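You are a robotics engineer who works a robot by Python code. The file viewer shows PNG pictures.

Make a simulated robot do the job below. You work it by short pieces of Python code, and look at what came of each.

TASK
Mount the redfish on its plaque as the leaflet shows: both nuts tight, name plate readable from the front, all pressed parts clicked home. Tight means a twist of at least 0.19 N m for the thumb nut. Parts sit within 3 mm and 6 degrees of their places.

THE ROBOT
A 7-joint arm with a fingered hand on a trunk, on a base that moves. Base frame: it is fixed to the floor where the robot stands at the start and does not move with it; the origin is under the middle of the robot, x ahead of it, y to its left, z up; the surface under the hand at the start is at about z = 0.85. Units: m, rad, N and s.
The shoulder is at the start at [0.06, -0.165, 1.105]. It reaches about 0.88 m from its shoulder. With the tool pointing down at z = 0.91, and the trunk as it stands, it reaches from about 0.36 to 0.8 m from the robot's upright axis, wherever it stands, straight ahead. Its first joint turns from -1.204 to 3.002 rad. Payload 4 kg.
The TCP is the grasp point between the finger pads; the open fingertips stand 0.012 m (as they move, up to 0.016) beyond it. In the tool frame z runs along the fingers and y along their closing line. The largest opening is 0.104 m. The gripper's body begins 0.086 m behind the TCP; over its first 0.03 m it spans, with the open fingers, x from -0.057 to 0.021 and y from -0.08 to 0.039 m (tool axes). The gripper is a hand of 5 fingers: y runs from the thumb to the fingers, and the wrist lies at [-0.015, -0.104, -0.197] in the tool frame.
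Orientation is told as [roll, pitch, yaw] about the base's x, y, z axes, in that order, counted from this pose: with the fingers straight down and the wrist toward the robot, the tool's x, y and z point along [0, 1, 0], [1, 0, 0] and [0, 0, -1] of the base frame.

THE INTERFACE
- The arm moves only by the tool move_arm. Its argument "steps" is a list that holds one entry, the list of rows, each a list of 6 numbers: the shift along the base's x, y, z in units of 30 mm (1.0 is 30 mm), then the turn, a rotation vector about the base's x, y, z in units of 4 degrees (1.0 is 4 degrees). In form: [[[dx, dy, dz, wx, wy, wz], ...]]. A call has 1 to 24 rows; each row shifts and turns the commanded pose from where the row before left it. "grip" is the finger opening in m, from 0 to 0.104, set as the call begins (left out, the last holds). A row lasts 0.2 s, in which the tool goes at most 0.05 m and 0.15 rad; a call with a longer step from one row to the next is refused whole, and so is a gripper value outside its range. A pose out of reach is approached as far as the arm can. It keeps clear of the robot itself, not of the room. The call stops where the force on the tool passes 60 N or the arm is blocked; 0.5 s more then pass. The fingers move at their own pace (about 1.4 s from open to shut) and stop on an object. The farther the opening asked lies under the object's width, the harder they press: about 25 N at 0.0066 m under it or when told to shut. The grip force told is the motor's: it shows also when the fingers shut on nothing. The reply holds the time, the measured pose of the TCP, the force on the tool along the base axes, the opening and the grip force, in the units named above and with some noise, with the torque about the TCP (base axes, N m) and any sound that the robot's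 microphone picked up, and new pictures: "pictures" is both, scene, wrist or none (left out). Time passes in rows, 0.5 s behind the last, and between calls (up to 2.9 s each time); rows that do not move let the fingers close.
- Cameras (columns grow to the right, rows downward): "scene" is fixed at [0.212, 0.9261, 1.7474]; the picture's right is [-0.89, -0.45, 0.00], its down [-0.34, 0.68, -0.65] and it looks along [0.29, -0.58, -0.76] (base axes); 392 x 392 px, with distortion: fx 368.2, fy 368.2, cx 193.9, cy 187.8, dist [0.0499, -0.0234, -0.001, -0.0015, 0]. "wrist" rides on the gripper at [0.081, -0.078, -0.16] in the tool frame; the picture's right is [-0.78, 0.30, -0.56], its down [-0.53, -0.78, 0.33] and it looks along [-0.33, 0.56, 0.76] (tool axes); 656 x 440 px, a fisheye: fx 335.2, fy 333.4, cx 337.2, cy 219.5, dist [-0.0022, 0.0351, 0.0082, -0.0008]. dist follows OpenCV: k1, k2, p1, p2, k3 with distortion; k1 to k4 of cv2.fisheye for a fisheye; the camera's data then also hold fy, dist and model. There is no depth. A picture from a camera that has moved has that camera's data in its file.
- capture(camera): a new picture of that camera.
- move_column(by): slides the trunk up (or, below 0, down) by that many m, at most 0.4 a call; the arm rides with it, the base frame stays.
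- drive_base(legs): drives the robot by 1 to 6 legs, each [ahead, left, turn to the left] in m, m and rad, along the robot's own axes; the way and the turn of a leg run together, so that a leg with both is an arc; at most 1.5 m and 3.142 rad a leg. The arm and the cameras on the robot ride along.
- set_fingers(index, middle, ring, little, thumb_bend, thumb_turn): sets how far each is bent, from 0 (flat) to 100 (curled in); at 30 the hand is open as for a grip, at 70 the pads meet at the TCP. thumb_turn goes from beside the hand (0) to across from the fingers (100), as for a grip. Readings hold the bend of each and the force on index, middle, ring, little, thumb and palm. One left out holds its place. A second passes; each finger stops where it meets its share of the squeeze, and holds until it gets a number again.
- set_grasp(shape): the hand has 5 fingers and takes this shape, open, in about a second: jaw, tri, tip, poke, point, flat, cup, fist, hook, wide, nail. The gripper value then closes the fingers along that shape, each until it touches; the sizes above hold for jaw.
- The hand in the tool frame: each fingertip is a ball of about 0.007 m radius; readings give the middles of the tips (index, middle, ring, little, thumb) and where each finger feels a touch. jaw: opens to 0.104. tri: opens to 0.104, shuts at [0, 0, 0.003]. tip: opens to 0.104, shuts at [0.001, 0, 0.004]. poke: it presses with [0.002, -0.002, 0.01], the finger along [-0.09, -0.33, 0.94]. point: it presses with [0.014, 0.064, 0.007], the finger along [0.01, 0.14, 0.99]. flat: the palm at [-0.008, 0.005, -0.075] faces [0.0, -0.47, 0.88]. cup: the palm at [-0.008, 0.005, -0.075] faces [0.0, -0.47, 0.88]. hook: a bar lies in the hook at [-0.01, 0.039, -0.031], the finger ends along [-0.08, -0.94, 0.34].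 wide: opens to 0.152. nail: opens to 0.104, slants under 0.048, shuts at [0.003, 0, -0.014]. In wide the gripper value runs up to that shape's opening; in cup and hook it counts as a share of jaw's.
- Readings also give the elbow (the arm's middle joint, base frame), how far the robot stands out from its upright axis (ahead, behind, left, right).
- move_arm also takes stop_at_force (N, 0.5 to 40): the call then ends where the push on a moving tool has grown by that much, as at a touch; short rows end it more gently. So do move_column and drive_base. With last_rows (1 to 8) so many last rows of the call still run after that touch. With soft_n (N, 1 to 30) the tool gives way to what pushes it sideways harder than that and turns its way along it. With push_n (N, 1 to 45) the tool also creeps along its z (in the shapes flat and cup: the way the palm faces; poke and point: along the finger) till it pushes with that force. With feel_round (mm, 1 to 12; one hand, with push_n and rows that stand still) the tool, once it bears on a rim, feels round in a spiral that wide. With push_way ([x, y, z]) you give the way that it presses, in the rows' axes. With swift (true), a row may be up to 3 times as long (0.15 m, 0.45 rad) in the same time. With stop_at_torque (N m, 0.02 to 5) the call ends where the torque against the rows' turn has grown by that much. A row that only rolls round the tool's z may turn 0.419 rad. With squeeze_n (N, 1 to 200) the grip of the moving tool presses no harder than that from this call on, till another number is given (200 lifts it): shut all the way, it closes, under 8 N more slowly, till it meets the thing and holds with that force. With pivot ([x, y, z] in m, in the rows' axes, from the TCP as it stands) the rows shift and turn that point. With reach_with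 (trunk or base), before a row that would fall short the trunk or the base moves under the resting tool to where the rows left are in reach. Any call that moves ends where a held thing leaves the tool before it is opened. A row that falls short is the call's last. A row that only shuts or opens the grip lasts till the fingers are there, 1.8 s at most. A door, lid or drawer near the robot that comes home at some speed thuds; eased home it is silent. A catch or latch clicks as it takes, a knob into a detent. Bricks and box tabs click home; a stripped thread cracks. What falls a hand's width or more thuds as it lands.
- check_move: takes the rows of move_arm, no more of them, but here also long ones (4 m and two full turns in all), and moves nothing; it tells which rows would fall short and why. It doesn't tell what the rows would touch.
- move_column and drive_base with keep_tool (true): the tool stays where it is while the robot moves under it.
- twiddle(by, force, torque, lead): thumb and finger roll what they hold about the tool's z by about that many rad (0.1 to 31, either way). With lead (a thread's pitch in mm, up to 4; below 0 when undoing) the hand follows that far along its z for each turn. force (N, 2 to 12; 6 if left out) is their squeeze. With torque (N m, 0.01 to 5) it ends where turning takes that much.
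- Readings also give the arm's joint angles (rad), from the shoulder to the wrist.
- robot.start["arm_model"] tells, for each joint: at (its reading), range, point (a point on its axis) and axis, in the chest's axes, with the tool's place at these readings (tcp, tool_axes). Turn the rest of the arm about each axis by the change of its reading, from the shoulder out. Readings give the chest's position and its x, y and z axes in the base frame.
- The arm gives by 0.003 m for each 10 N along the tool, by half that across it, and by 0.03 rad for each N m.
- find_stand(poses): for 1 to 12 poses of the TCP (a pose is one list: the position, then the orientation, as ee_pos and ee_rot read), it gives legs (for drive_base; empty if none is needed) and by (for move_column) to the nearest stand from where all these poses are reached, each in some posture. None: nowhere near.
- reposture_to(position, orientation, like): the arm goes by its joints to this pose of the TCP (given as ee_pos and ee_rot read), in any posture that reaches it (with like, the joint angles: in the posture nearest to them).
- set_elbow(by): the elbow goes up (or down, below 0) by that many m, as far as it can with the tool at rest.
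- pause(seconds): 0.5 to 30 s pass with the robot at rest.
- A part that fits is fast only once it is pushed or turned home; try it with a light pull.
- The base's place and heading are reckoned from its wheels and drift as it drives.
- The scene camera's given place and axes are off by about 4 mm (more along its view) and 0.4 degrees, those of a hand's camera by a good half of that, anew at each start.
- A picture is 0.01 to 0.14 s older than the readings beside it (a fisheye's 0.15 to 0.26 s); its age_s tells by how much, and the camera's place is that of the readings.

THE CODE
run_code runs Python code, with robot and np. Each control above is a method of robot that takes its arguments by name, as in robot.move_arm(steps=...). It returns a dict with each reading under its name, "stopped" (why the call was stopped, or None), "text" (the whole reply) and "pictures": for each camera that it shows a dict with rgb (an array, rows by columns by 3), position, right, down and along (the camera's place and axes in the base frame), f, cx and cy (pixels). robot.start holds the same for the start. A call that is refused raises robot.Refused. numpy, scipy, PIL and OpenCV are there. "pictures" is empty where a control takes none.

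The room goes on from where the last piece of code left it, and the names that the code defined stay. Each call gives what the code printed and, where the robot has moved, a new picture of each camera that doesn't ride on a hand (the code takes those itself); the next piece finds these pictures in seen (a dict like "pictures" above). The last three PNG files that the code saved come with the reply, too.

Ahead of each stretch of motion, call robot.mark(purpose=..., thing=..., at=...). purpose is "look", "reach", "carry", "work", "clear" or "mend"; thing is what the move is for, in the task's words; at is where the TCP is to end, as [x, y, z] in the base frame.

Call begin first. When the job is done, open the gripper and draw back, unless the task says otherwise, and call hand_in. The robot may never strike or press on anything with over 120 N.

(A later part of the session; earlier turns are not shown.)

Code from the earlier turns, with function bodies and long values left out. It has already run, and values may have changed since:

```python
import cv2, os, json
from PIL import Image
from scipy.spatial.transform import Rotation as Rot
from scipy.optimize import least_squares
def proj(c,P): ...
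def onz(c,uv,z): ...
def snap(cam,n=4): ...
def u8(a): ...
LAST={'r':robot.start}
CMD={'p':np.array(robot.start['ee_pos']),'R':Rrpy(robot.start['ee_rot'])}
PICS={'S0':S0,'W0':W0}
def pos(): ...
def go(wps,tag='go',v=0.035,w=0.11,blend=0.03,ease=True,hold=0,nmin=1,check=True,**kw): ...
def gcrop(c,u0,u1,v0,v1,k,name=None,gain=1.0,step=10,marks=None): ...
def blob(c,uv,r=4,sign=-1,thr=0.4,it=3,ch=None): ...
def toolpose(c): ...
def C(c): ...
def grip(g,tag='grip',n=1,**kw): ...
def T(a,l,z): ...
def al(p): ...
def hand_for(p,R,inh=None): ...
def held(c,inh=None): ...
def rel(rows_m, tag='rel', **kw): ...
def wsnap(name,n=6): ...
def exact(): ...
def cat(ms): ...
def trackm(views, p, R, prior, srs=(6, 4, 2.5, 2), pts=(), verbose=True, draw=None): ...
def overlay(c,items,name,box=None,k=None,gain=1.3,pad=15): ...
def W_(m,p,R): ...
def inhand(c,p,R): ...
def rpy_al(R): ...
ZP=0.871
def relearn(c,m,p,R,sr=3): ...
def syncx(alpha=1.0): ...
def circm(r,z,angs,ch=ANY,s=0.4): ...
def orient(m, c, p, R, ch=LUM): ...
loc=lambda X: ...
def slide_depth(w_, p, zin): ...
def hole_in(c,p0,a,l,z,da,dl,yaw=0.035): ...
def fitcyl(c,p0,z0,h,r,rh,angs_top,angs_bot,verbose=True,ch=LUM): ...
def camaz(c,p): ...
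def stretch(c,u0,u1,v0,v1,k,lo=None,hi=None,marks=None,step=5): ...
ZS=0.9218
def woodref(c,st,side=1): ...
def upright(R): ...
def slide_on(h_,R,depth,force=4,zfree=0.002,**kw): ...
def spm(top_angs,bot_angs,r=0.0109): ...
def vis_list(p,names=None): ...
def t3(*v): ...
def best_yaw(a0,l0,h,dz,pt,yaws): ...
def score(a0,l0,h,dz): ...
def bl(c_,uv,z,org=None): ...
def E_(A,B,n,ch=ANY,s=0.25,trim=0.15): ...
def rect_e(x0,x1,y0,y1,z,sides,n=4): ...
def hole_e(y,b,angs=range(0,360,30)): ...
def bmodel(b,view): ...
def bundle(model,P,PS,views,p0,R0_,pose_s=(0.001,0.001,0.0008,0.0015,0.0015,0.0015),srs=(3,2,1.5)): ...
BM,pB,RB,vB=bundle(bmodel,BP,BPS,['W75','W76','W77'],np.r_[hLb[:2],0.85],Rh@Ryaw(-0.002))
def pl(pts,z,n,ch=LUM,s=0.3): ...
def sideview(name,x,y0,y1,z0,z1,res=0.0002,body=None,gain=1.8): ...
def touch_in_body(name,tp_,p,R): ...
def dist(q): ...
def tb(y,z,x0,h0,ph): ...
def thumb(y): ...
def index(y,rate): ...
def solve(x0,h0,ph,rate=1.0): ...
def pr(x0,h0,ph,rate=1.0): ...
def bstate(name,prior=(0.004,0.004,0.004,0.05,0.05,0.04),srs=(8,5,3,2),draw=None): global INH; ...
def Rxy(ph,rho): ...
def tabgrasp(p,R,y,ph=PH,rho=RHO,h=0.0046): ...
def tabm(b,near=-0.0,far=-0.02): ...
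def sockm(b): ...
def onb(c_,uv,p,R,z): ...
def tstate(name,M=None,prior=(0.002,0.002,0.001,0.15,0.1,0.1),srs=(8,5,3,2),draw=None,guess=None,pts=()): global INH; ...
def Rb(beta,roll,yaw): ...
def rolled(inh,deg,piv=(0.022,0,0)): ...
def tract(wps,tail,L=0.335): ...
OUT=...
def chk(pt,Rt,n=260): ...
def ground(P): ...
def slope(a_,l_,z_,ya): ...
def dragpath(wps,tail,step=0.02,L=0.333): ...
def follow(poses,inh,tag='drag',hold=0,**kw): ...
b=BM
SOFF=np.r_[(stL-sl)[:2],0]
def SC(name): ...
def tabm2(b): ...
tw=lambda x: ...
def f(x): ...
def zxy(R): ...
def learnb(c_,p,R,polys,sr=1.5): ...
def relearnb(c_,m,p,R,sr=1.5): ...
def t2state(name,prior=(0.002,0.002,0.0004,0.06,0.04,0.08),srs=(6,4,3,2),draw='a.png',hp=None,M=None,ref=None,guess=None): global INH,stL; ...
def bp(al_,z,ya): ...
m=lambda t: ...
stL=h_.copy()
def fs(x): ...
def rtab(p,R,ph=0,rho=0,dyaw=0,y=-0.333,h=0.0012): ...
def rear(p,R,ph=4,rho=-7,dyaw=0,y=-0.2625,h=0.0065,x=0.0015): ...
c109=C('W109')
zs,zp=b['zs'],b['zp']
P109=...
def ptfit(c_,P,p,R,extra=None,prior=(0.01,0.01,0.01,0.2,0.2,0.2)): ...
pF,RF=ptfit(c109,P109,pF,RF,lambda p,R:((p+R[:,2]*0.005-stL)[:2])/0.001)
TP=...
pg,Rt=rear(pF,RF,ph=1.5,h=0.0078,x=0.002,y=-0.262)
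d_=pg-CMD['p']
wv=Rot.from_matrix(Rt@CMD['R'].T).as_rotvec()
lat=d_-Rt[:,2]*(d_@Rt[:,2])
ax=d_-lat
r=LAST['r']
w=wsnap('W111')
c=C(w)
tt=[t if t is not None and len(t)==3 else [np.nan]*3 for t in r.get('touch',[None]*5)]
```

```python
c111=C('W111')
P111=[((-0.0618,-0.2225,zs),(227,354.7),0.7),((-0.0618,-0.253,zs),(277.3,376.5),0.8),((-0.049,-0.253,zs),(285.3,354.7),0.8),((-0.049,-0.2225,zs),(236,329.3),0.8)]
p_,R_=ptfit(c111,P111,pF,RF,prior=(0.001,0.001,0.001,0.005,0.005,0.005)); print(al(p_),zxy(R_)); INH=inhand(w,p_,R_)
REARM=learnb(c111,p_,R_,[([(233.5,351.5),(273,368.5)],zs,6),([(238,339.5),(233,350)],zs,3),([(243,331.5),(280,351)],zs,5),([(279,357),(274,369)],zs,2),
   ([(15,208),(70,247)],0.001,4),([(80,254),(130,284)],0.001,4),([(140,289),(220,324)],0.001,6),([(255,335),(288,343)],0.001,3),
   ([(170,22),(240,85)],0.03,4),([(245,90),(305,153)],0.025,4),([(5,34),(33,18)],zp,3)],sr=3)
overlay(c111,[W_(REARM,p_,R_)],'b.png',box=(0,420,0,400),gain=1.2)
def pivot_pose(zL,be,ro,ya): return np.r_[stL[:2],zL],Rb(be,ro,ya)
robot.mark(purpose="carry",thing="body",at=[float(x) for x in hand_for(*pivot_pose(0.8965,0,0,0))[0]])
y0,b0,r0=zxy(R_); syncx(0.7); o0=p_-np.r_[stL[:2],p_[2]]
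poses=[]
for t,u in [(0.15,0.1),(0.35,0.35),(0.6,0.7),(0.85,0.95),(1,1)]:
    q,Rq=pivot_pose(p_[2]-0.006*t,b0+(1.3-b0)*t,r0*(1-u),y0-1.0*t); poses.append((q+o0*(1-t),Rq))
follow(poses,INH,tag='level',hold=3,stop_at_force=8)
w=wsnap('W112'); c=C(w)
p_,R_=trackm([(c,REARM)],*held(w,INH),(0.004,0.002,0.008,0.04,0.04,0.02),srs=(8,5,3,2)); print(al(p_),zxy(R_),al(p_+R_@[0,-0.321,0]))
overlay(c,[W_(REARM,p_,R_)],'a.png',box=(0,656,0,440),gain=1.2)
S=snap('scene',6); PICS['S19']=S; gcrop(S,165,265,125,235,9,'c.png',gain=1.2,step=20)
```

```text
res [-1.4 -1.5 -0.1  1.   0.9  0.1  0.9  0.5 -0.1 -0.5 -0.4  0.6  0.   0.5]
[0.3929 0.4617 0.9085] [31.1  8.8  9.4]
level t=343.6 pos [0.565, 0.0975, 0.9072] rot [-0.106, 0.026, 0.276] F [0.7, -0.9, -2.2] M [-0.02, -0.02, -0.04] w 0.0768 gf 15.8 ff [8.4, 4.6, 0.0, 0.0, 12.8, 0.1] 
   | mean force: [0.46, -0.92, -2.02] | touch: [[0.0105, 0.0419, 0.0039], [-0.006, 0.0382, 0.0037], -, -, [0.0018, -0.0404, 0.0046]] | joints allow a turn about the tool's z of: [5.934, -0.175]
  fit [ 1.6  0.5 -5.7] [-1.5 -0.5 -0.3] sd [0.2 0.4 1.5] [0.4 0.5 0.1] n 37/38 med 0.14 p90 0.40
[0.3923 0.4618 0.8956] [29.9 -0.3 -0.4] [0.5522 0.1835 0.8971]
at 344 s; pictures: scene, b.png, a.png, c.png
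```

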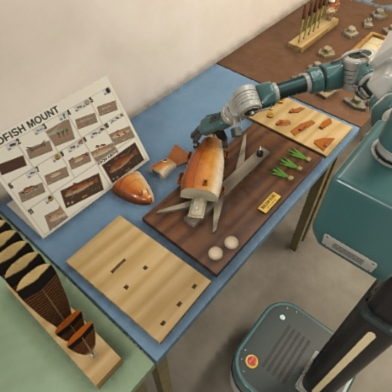

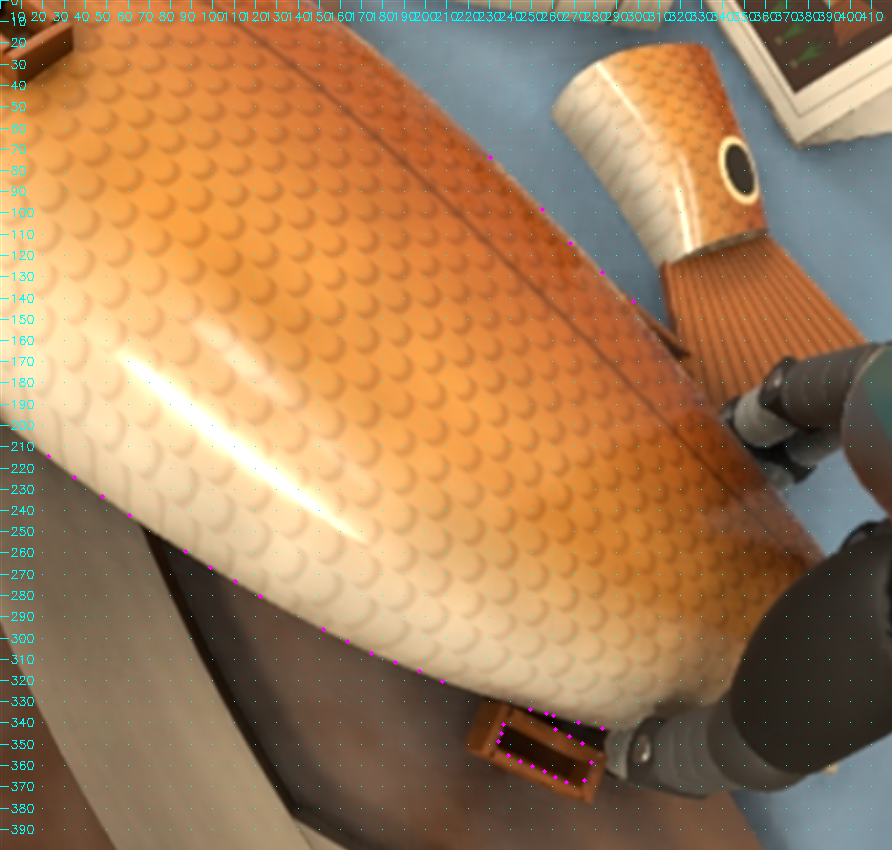

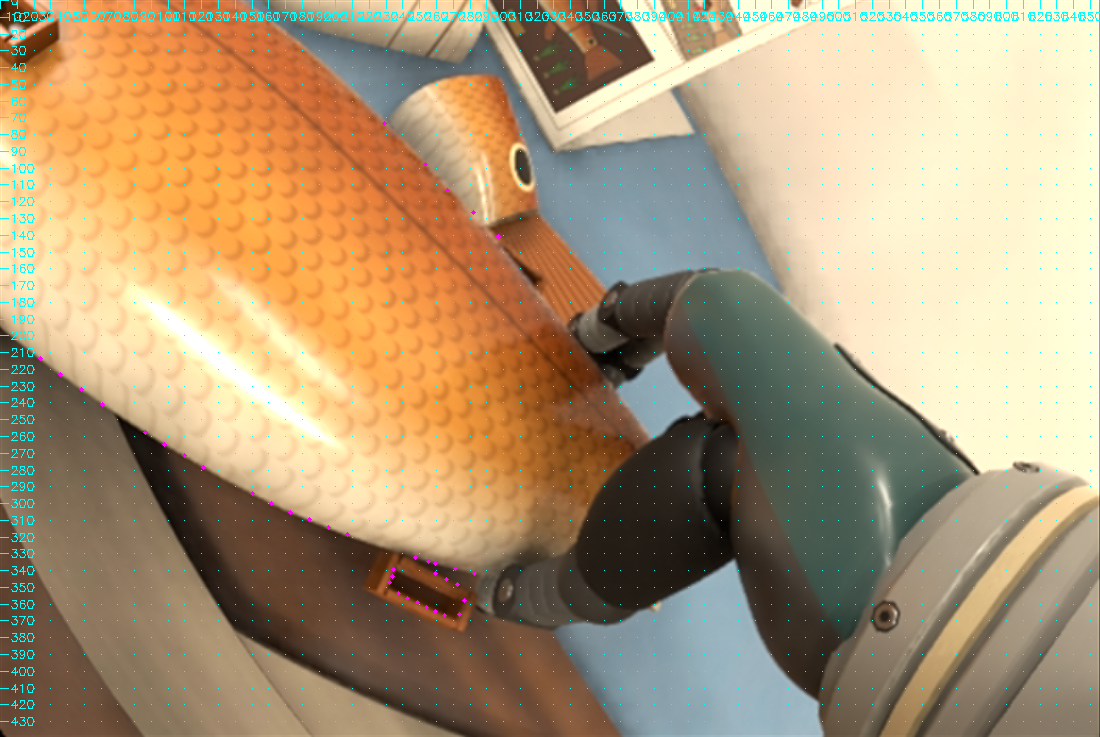

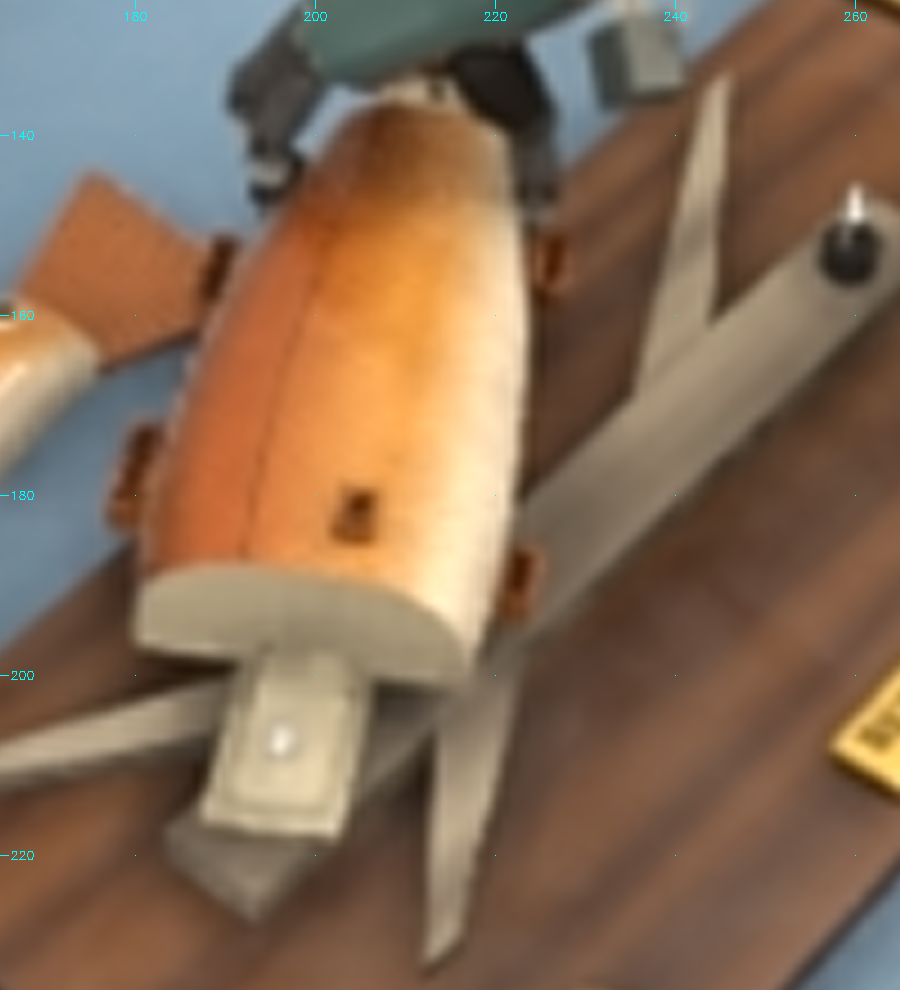

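```python
import inspect, time
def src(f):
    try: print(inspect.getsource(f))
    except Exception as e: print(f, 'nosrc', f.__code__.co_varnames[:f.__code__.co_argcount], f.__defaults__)
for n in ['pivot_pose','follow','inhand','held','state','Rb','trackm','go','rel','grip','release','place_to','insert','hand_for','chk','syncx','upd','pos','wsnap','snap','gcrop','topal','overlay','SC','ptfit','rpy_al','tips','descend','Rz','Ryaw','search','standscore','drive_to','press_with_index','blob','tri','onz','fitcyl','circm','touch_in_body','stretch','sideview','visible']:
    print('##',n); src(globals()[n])
```

```text
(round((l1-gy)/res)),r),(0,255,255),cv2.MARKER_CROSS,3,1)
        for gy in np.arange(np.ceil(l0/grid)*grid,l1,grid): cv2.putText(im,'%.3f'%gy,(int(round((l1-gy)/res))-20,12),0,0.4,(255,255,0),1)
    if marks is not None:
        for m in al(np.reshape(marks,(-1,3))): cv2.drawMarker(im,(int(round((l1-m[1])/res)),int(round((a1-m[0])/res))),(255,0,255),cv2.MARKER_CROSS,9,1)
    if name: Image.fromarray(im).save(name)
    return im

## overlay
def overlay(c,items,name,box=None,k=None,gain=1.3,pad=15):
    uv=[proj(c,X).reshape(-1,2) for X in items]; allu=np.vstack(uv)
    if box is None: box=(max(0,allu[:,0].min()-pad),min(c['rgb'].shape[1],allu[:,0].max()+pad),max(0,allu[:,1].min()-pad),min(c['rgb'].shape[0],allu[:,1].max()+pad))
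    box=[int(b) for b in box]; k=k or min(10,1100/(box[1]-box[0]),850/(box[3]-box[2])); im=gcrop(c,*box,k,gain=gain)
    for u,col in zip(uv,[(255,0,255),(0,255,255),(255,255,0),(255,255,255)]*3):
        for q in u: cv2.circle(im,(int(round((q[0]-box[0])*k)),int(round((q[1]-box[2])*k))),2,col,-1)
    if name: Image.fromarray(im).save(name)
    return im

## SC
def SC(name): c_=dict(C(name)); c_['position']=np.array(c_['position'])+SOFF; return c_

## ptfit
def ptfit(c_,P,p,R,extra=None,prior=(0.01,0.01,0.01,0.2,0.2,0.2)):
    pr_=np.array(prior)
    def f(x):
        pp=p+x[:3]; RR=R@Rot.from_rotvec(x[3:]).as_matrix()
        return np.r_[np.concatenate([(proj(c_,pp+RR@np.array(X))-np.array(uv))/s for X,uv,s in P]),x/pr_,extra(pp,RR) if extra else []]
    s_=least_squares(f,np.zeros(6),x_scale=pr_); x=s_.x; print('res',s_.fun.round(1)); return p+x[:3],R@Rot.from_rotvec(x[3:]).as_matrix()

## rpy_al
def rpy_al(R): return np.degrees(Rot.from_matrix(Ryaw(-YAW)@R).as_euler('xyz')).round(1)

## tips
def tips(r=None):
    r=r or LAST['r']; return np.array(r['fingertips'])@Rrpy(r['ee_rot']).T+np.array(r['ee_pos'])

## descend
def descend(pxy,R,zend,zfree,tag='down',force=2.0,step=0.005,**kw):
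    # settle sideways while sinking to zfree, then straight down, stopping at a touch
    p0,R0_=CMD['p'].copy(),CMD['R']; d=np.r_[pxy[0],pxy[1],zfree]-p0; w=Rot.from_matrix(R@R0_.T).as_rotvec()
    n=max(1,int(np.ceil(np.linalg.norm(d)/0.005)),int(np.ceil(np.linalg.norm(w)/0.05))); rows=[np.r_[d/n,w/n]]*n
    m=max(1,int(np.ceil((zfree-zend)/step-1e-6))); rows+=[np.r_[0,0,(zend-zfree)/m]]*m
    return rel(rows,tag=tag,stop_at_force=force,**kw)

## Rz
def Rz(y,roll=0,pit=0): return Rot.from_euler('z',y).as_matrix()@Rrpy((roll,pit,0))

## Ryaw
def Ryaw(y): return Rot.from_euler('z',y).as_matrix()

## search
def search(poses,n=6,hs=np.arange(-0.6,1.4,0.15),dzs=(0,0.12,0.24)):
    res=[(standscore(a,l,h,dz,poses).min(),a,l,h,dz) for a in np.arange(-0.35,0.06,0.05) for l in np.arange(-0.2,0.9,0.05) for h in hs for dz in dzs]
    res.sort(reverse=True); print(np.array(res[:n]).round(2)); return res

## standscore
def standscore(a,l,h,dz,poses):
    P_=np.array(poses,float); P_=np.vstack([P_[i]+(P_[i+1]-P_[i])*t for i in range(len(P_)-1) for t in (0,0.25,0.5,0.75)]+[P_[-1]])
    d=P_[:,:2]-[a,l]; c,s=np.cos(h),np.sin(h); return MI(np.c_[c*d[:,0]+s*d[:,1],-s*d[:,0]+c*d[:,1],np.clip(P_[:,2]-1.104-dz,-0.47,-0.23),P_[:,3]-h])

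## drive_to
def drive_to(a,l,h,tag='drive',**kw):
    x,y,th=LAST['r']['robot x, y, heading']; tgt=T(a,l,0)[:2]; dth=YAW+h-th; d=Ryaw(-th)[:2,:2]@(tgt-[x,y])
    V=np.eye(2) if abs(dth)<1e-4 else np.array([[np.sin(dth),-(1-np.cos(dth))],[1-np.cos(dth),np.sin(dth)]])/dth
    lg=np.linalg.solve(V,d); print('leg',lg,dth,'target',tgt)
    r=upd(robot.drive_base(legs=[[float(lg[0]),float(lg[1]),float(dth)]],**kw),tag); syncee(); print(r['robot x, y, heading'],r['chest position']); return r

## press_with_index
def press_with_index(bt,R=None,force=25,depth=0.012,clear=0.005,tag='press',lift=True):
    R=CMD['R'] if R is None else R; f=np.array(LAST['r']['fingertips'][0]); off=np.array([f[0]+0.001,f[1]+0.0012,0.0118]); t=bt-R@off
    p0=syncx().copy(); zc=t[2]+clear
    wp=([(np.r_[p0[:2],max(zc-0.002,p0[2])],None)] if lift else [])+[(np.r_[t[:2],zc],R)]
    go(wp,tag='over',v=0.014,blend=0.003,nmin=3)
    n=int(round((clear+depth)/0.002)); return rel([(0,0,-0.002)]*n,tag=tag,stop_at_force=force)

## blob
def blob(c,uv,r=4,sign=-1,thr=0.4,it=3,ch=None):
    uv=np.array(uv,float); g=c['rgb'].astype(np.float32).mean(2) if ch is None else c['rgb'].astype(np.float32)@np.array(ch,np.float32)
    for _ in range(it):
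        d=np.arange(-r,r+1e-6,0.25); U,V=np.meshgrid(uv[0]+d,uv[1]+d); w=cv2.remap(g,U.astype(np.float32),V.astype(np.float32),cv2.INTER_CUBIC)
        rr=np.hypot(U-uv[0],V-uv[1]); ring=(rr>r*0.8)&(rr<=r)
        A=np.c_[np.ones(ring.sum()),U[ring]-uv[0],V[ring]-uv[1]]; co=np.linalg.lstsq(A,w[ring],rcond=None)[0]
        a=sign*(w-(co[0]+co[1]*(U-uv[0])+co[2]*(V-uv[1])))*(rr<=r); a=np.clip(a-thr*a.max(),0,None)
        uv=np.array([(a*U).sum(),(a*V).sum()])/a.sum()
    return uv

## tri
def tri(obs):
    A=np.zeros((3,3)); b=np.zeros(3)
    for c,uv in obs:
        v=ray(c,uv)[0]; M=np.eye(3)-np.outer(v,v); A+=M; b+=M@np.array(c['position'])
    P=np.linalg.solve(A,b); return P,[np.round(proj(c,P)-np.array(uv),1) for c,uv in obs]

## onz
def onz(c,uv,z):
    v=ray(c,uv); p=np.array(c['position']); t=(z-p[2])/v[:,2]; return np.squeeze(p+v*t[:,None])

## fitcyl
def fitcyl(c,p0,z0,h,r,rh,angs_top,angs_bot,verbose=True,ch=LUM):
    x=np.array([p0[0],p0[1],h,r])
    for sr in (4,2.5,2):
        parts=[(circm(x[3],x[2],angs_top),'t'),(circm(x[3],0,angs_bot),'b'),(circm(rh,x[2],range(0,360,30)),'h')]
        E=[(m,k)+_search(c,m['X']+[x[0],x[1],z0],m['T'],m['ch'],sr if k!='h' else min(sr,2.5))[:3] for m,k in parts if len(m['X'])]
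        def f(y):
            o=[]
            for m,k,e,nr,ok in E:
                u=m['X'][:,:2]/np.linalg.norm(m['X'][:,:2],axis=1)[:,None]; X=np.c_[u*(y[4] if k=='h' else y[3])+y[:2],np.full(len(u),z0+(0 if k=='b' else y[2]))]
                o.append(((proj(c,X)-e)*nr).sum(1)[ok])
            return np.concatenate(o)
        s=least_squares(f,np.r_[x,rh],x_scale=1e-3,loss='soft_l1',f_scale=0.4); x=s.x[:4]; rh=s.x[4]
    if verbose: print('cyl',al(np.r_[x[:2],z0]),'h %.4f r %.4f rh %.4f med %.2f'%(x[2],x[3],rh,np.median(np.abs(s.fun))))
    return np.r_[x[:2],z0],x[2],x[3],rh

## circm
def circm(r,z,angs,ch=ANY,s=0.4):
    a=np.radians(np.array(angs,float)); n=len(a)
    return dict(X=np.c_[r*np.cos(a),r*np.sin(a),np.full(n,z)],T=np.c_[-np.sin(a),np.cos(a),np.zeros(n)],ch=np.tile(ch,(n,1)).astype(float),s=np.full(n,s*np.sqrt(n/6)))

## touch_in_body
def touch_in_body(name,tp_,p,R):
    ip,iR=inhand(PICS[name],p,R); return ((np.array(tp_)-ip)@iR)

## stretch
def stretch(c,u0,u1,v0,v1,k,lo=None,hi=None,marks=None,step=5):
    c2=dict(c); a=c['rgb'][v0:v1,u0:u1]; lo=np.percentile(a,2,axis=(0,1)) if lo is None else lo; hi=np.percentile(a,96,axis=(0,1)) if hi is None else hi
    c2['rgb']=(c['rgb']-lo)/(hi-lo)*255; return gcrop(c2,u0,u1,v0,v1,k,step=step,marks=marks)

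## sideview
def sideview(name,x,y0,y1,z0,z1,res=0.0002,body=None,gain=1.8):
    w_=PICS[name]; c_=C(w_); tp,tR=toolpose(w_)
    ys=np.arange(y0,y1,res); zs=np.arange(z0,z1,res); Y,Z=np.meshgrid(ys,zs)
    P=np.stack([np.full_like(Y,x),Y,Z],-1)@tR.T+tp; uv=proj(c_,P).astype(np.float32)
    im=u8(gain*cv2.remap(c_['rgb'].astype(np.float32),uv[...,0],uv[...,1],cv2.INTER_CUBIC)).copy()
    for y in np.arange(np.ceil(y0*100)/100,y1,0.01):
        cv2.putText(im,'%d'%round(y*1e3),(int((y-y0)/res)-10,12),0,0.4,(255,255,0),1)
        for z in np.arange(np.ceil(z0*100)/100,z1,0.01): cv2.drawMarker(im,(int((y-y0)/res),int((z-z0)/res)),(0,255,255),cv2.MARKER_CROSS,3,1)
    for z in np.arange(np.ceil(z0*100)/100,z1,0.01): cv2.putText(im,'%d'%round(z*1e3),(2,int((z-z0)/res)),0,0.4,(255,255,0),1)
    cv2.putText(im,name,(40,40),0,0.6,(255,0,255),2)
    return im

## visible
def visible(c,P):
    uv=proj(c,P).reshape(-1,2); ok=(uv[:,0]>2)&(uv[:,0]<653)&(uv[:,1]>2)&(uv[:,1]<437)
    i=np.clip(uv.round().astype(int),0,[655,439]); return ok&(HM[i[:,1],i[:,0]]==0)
at 344 s; pictures: none, as the robot has not moved
```

```python
INH=inhand(w,p_,R_); print(INH, al(p_), rpy_al(R_), al(stL))
w=wsnap('W113'); c=C(w); PICS['S113']=snap('scene',6)
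Image.fromarray(u8(w['rgb']*1.3)).resize((1312,880),Image.BICUBIC).save('a.png')
Image.fromarray(u8(PICS['S113']['rgb']*1.1)).resize((1176,1176),Image.BICUBIC).save('b.png')
print(al(pos()), CMD['p'], exact()[0])
```

```text
(array([ 0.2616,  0.0011, -0.0165]), array([[-0.0085,  0.9948, -0.1013],
       [ 0.9995,  0.0053, -0.0321],
       [-0.0314, -0.1015, -0.9943]])) [0.3923 0.4618 0.8956] [-0.3 -0.4 29.9] [0.3928 0.4603 0.9217]
[0.5231 0.2347 0.9072] [0.5662 0.0971 0.908 ] [0.5652 0.0979 0.907 ]
at 344 s; pictures: a.png, b.png
```

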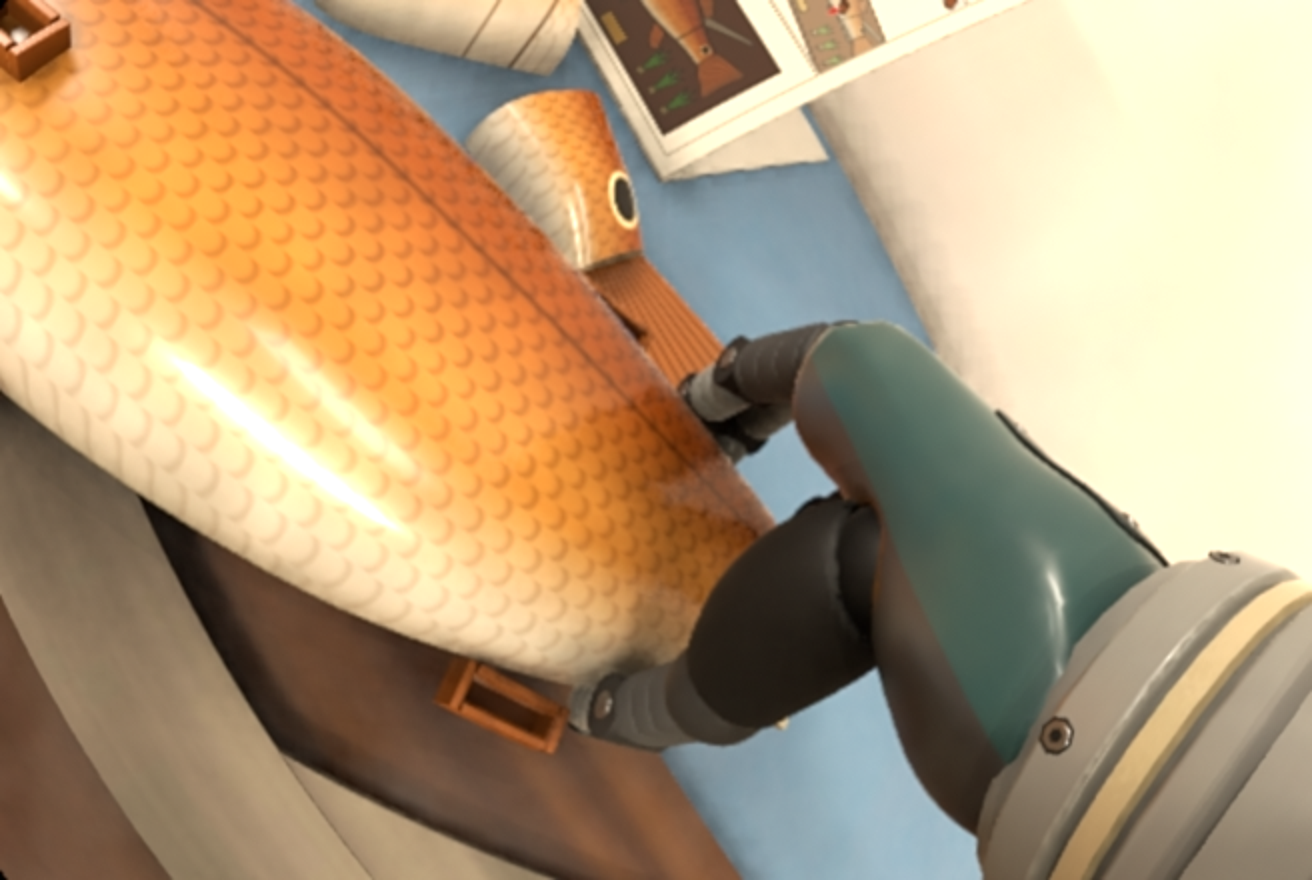

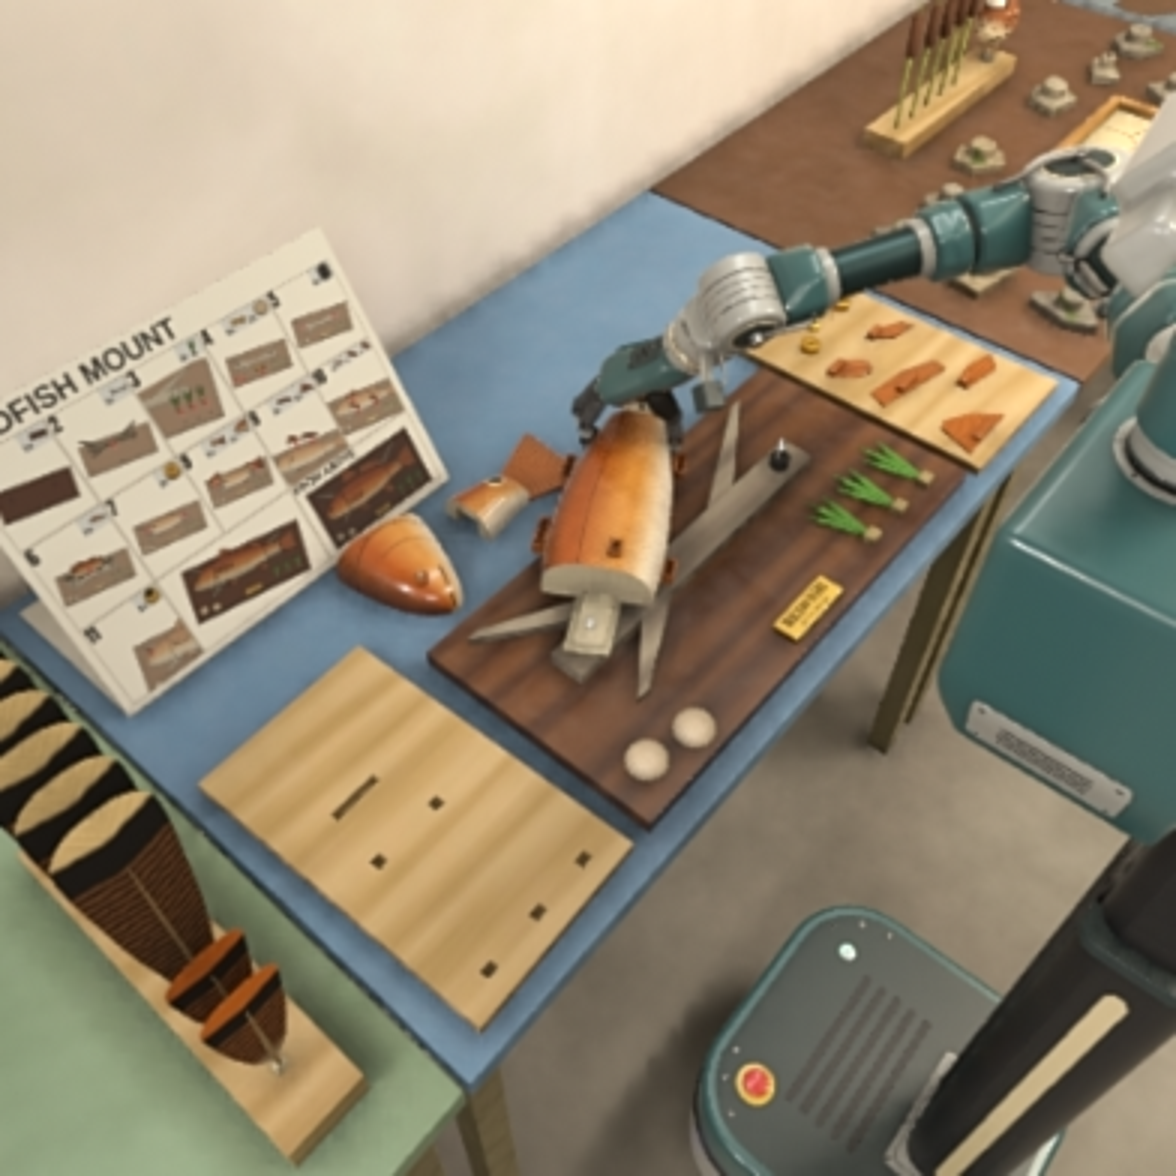

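```python
stR2=T(0.3915,0.139,ZS)
tp,tR=toolpose(w)
im=u8(w['rgb']*1.3).copy(); im=cv2.resize(im,(1312,880))
for ya in (25,20,15,12,10,8,6,4,2,0):
    pt,Rt_=hand_for(*pivot_pose(0.8975,-5.3,-0.4,ya))
    for X,col in ((stR2,(255,0,255)),(stR2-[0,0,0.0253],(0,255,255))):
        q=Rt_.T@(X-pt); uv=proj(c,tp+tR@q)
        cv2.circle(im,tuple(int(2*x) for x in uv),4,col,-1); cv2.putText(im,str(ya),tuple(int(2*x)+4 for x in uv),0,0.5,col,1)
Image.fromarray(im).save('a.png')
print(BM, SOFF)
```

```text
{'wf': np.float64(0.022044207546293736), 'yL': np.float64(0.025188775749444746), 'yR': np.float64(-0.3429294857009871), 'zf': np.float64(0.0024289821467999725), 'zt': np.float64(0.00976745854122296), 'zs': np.float64(0.012448484556124668), 'zp': np.float64(0.05539533724730803), 'px0': np.float64(-0.06969631762763227), 'px1': np.float64(-0.05740389021694611), 'py0': np.float64(-0.0984419759756668), 'py1': np.float64(-0.0761630427913197), 'ax0': np.float64(-0.06151304308640374), 'ax1': np.float64(-0.04888693825296826), 'ay0': np.float64(-0.2532474890793503), 'ay1': np.float64(-0.22252100176147824), 'cx0': np.float64(-0.019297180188740326), 'cx1': np.float64(-0.006144016486013728), 'cy0': np.float64(-0.07559999988075376), 'cy1': np.float64(-0.05929529501274963), 'd1x': np.float64(0.07525416884705899), 'd1y0': np.float64(-0.13232797988311895), 'd1y1': np.float64(-0.09363564125116002), 'd2x': np.float64(0.0661703310650582), 'd2y0': np.float64(-0.22852918345565226), 'd2y1': np.float64(-0.19359961957931404), 'rh': np.float64(0.003674404724382099)} [ 0.0045 -0.0089  0.    ]
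at 344 s; pictures: a.png
```

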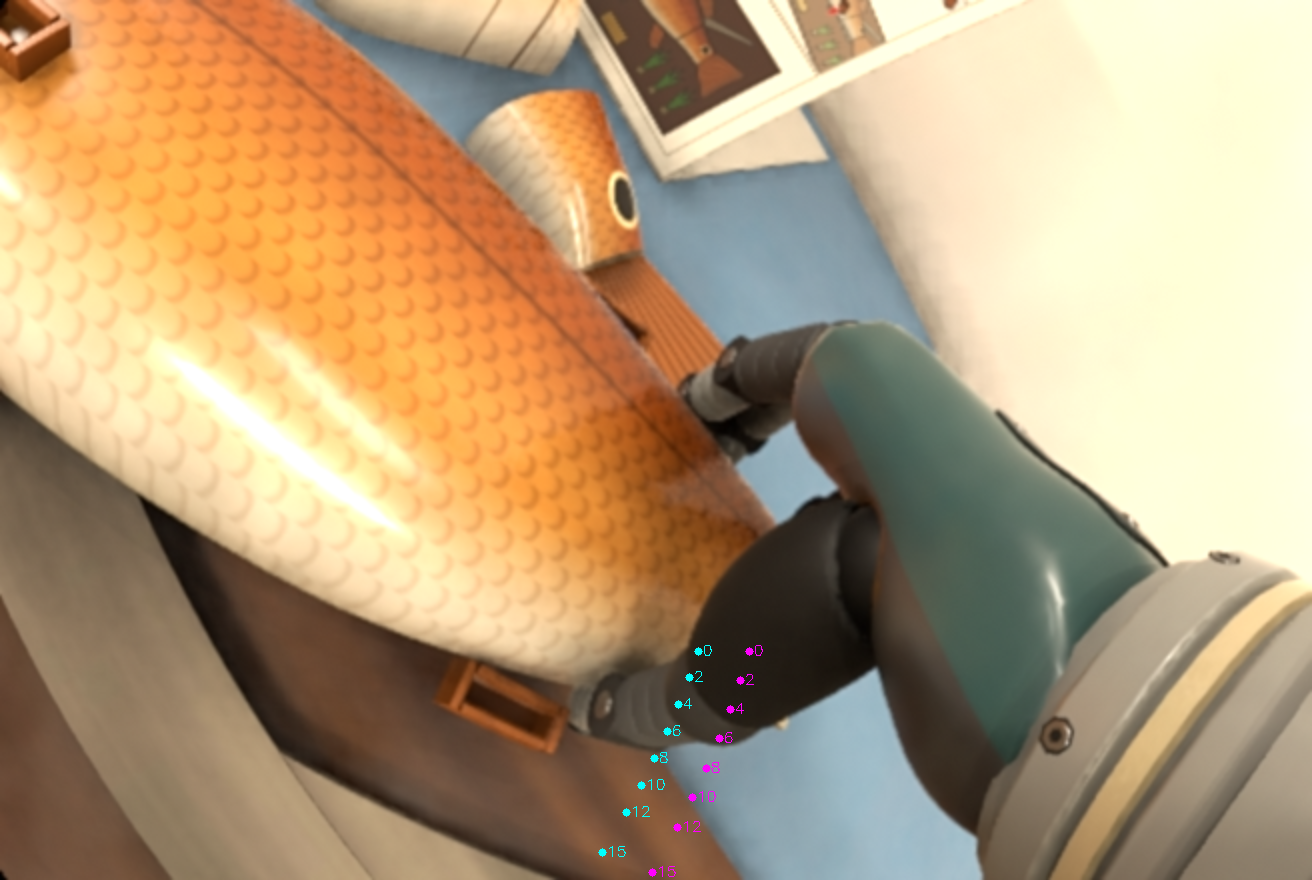

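```python
pt,Rt_=hand_for(*pivot_pose(0.8965,0,0,0))
robot.mark(purpose="carry",thing="body",at=[float(x) for x in pt])
syncx(0.5)
N=13
s=np.arange(1,N+1)/N; e=0.5-0.5*np.cos(np.pi*s)
sb=np.clip(s/0.7,0,1); eb=0.5-0.5*np.cos(np.pi*sb)
p0_=p_.copy()
poses=[]
for k in range(N):
    q,Rq=pivot_pose(p0_[2]+(0.8970-p0_[2])*eb[k],-0.3+(-5.3+0.3)*eb[k],-0.4,29.9+(8.5-29.9)*e[k])
    q[:2]+= (p0_[:2]-stL[:2])*(1-0.5*e[k])
    poses.append((q,Rq))
r=follow(poses,INH,'swing',hold=3)
w=wsnap('W114'); c=C(w); PICS['S114']=snap('scene',6)
p_,R_=trackm([(c,REARM)],*held(w,INH),(0.004,0.002,0.008,0.04,0.04,0.02),srs=(8,5,3,2))
print(al(p_),rpy_al(R_),al(p_+R_@[0,-0.321,0]))
overlay(c,[W_(REARM,p_,R_),np.array([stR2])],'a.png',box=(0,656,0,440),k=2)
gcrop(PICS['S114'],150,290,110,240,8,'b.png',gain=1.2);
```

```text
swing t=346.9 pos [0.4697, 0.0917, 0.931] rot [-0.196, 0.029, -0.1] F [0.8, -0.2, -1.9] M [-0.03, 0.04, -0.02] w 0.0766 gf 16.1 ff [8.4, 4.3, 0.0, 0.1, 12.7, 0.0] 
   | mean force: [-0.24, -0.98, -2.17] | touch: [[0.0096, 0.0416, 0.0039], [-0.0066, 0.0382, 0.0041], -, -, [0.0028, -0.0399, 0.0037]] | joints allow a turn about the tool's z of: [5.411, -0.698]
  fit [ 0.7  1.8 -1.3] [-1.2  1.9 -0.4] sd [0.3 0.5 1.8] [0.5 0.6 0.1] n 33/38 med 0.17 p90 1.10
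[0.3925 0.4635 0.8959] [-6.6  1.6  7.9] [0.4374 0.1477 0.9325]
at 347 s; pictures: scene, a.png, b.png
```

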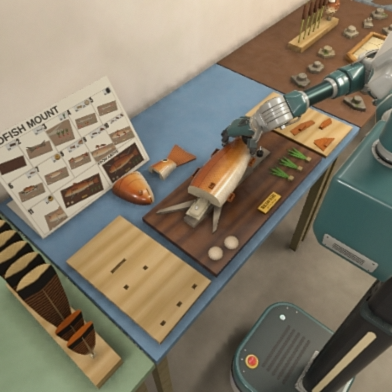

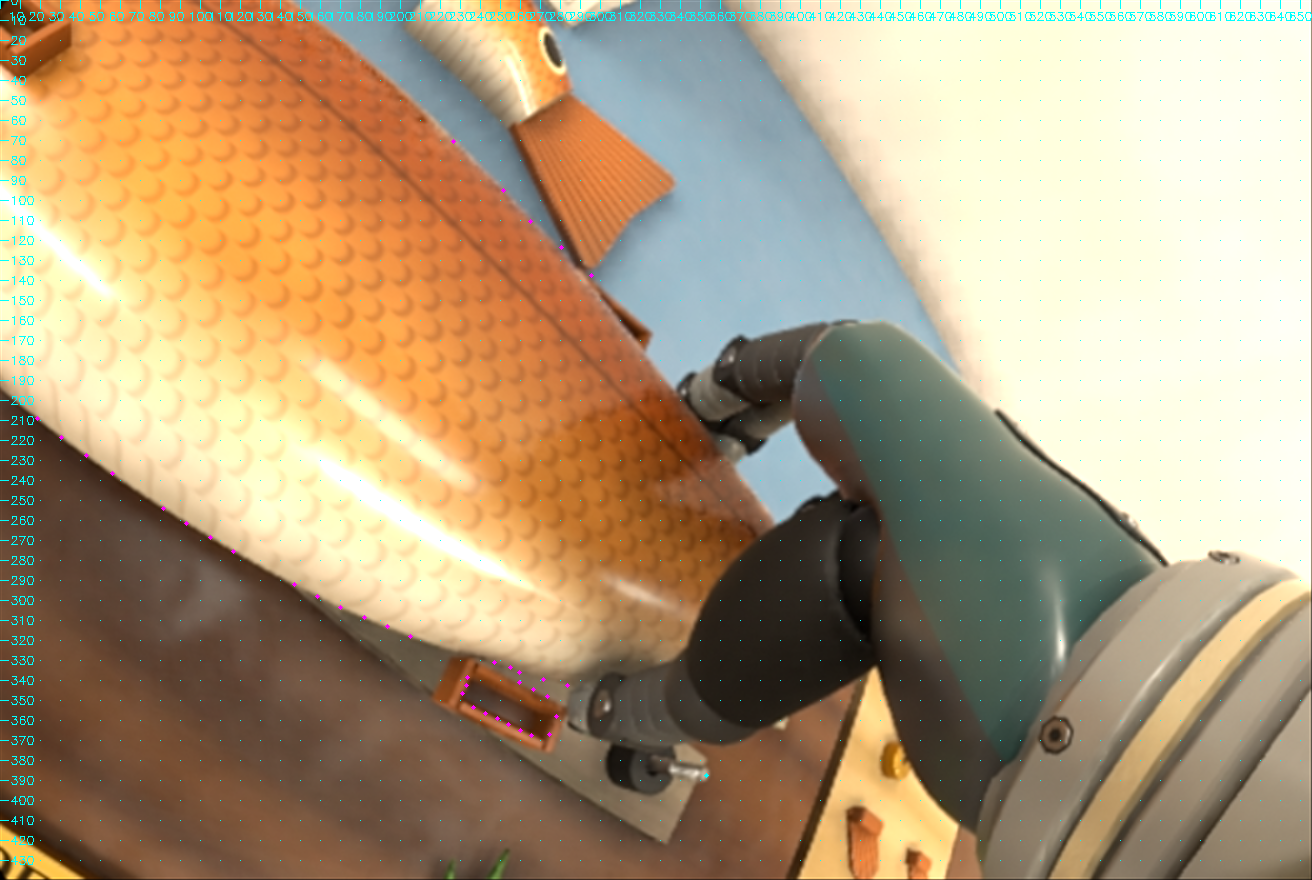

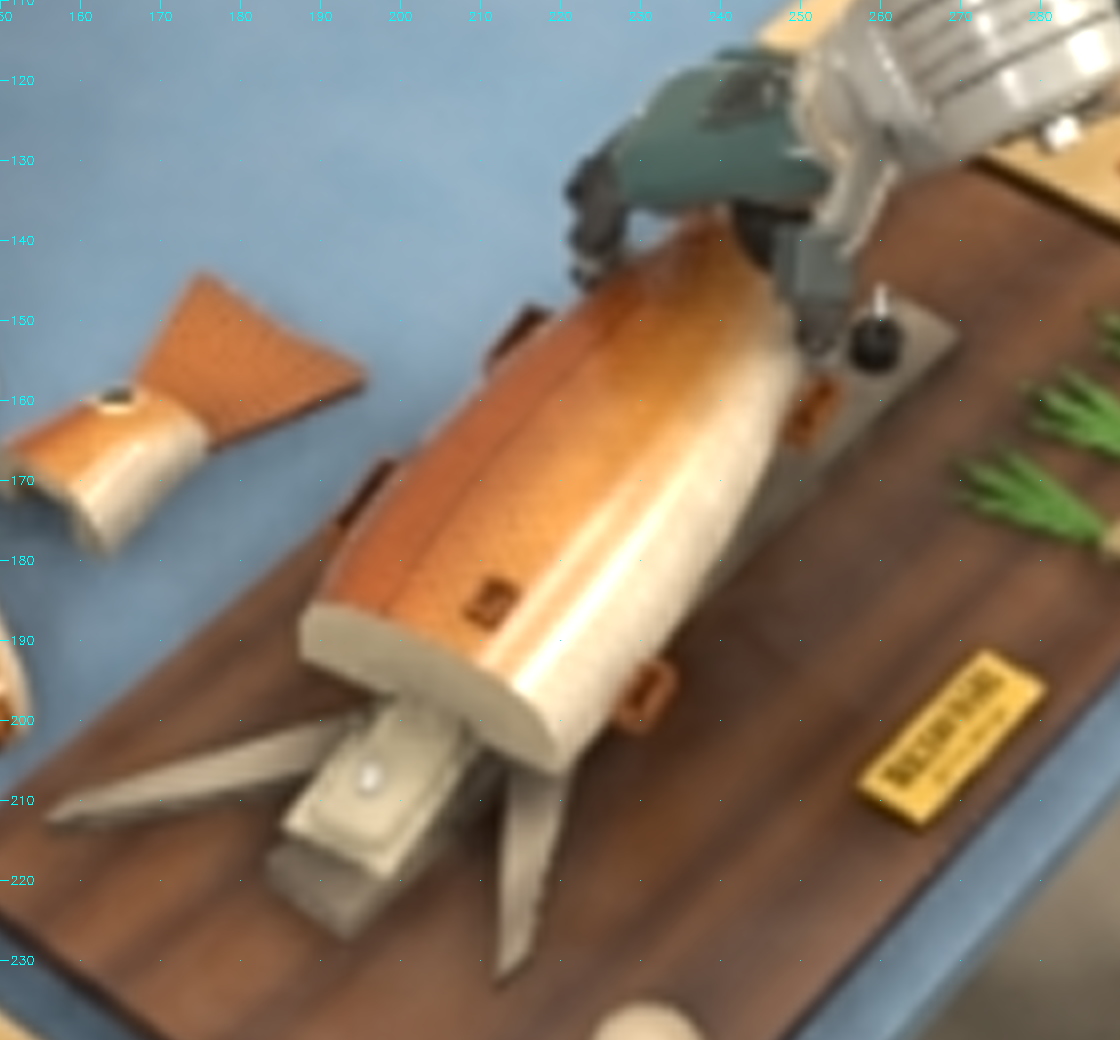

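```python
b=BM
corn=np.array([[-b['wf'],b['yR'],b['zf']],[-b['wf'],b['yR'],0]])
mk=np.r_[proj(c,corn@R_.T+p_),proj(c,np.array([stR2,stR2-[0,0,0.0253]]))]
print(mk)
gcrop(c,290,410,340,430,9,'a.png',gain=1.5,marks=mk)
gcrop(C('W113'),290,410,340,430,9,'b.png',gain=1.5)
d=np.abs(PICS['W113']['rgb']-w['rgb']).mean(2)
Image.fromarray(u8(np.stack([PICS['W113']['rgb'].mean(2),w['rgb'].mean(2),w['rgb'].mean(2)],-1)*1.3)).resize((1312,880),Image.BICUBIC).save('c.png')
```

```text
[[398.5647 364.6393]
 [395.9403 364.6048]
 [353.0806 387.5954]
 [327.3302 382.2218]]
at 347 s; pictures: a.png, b.png, c.png
```

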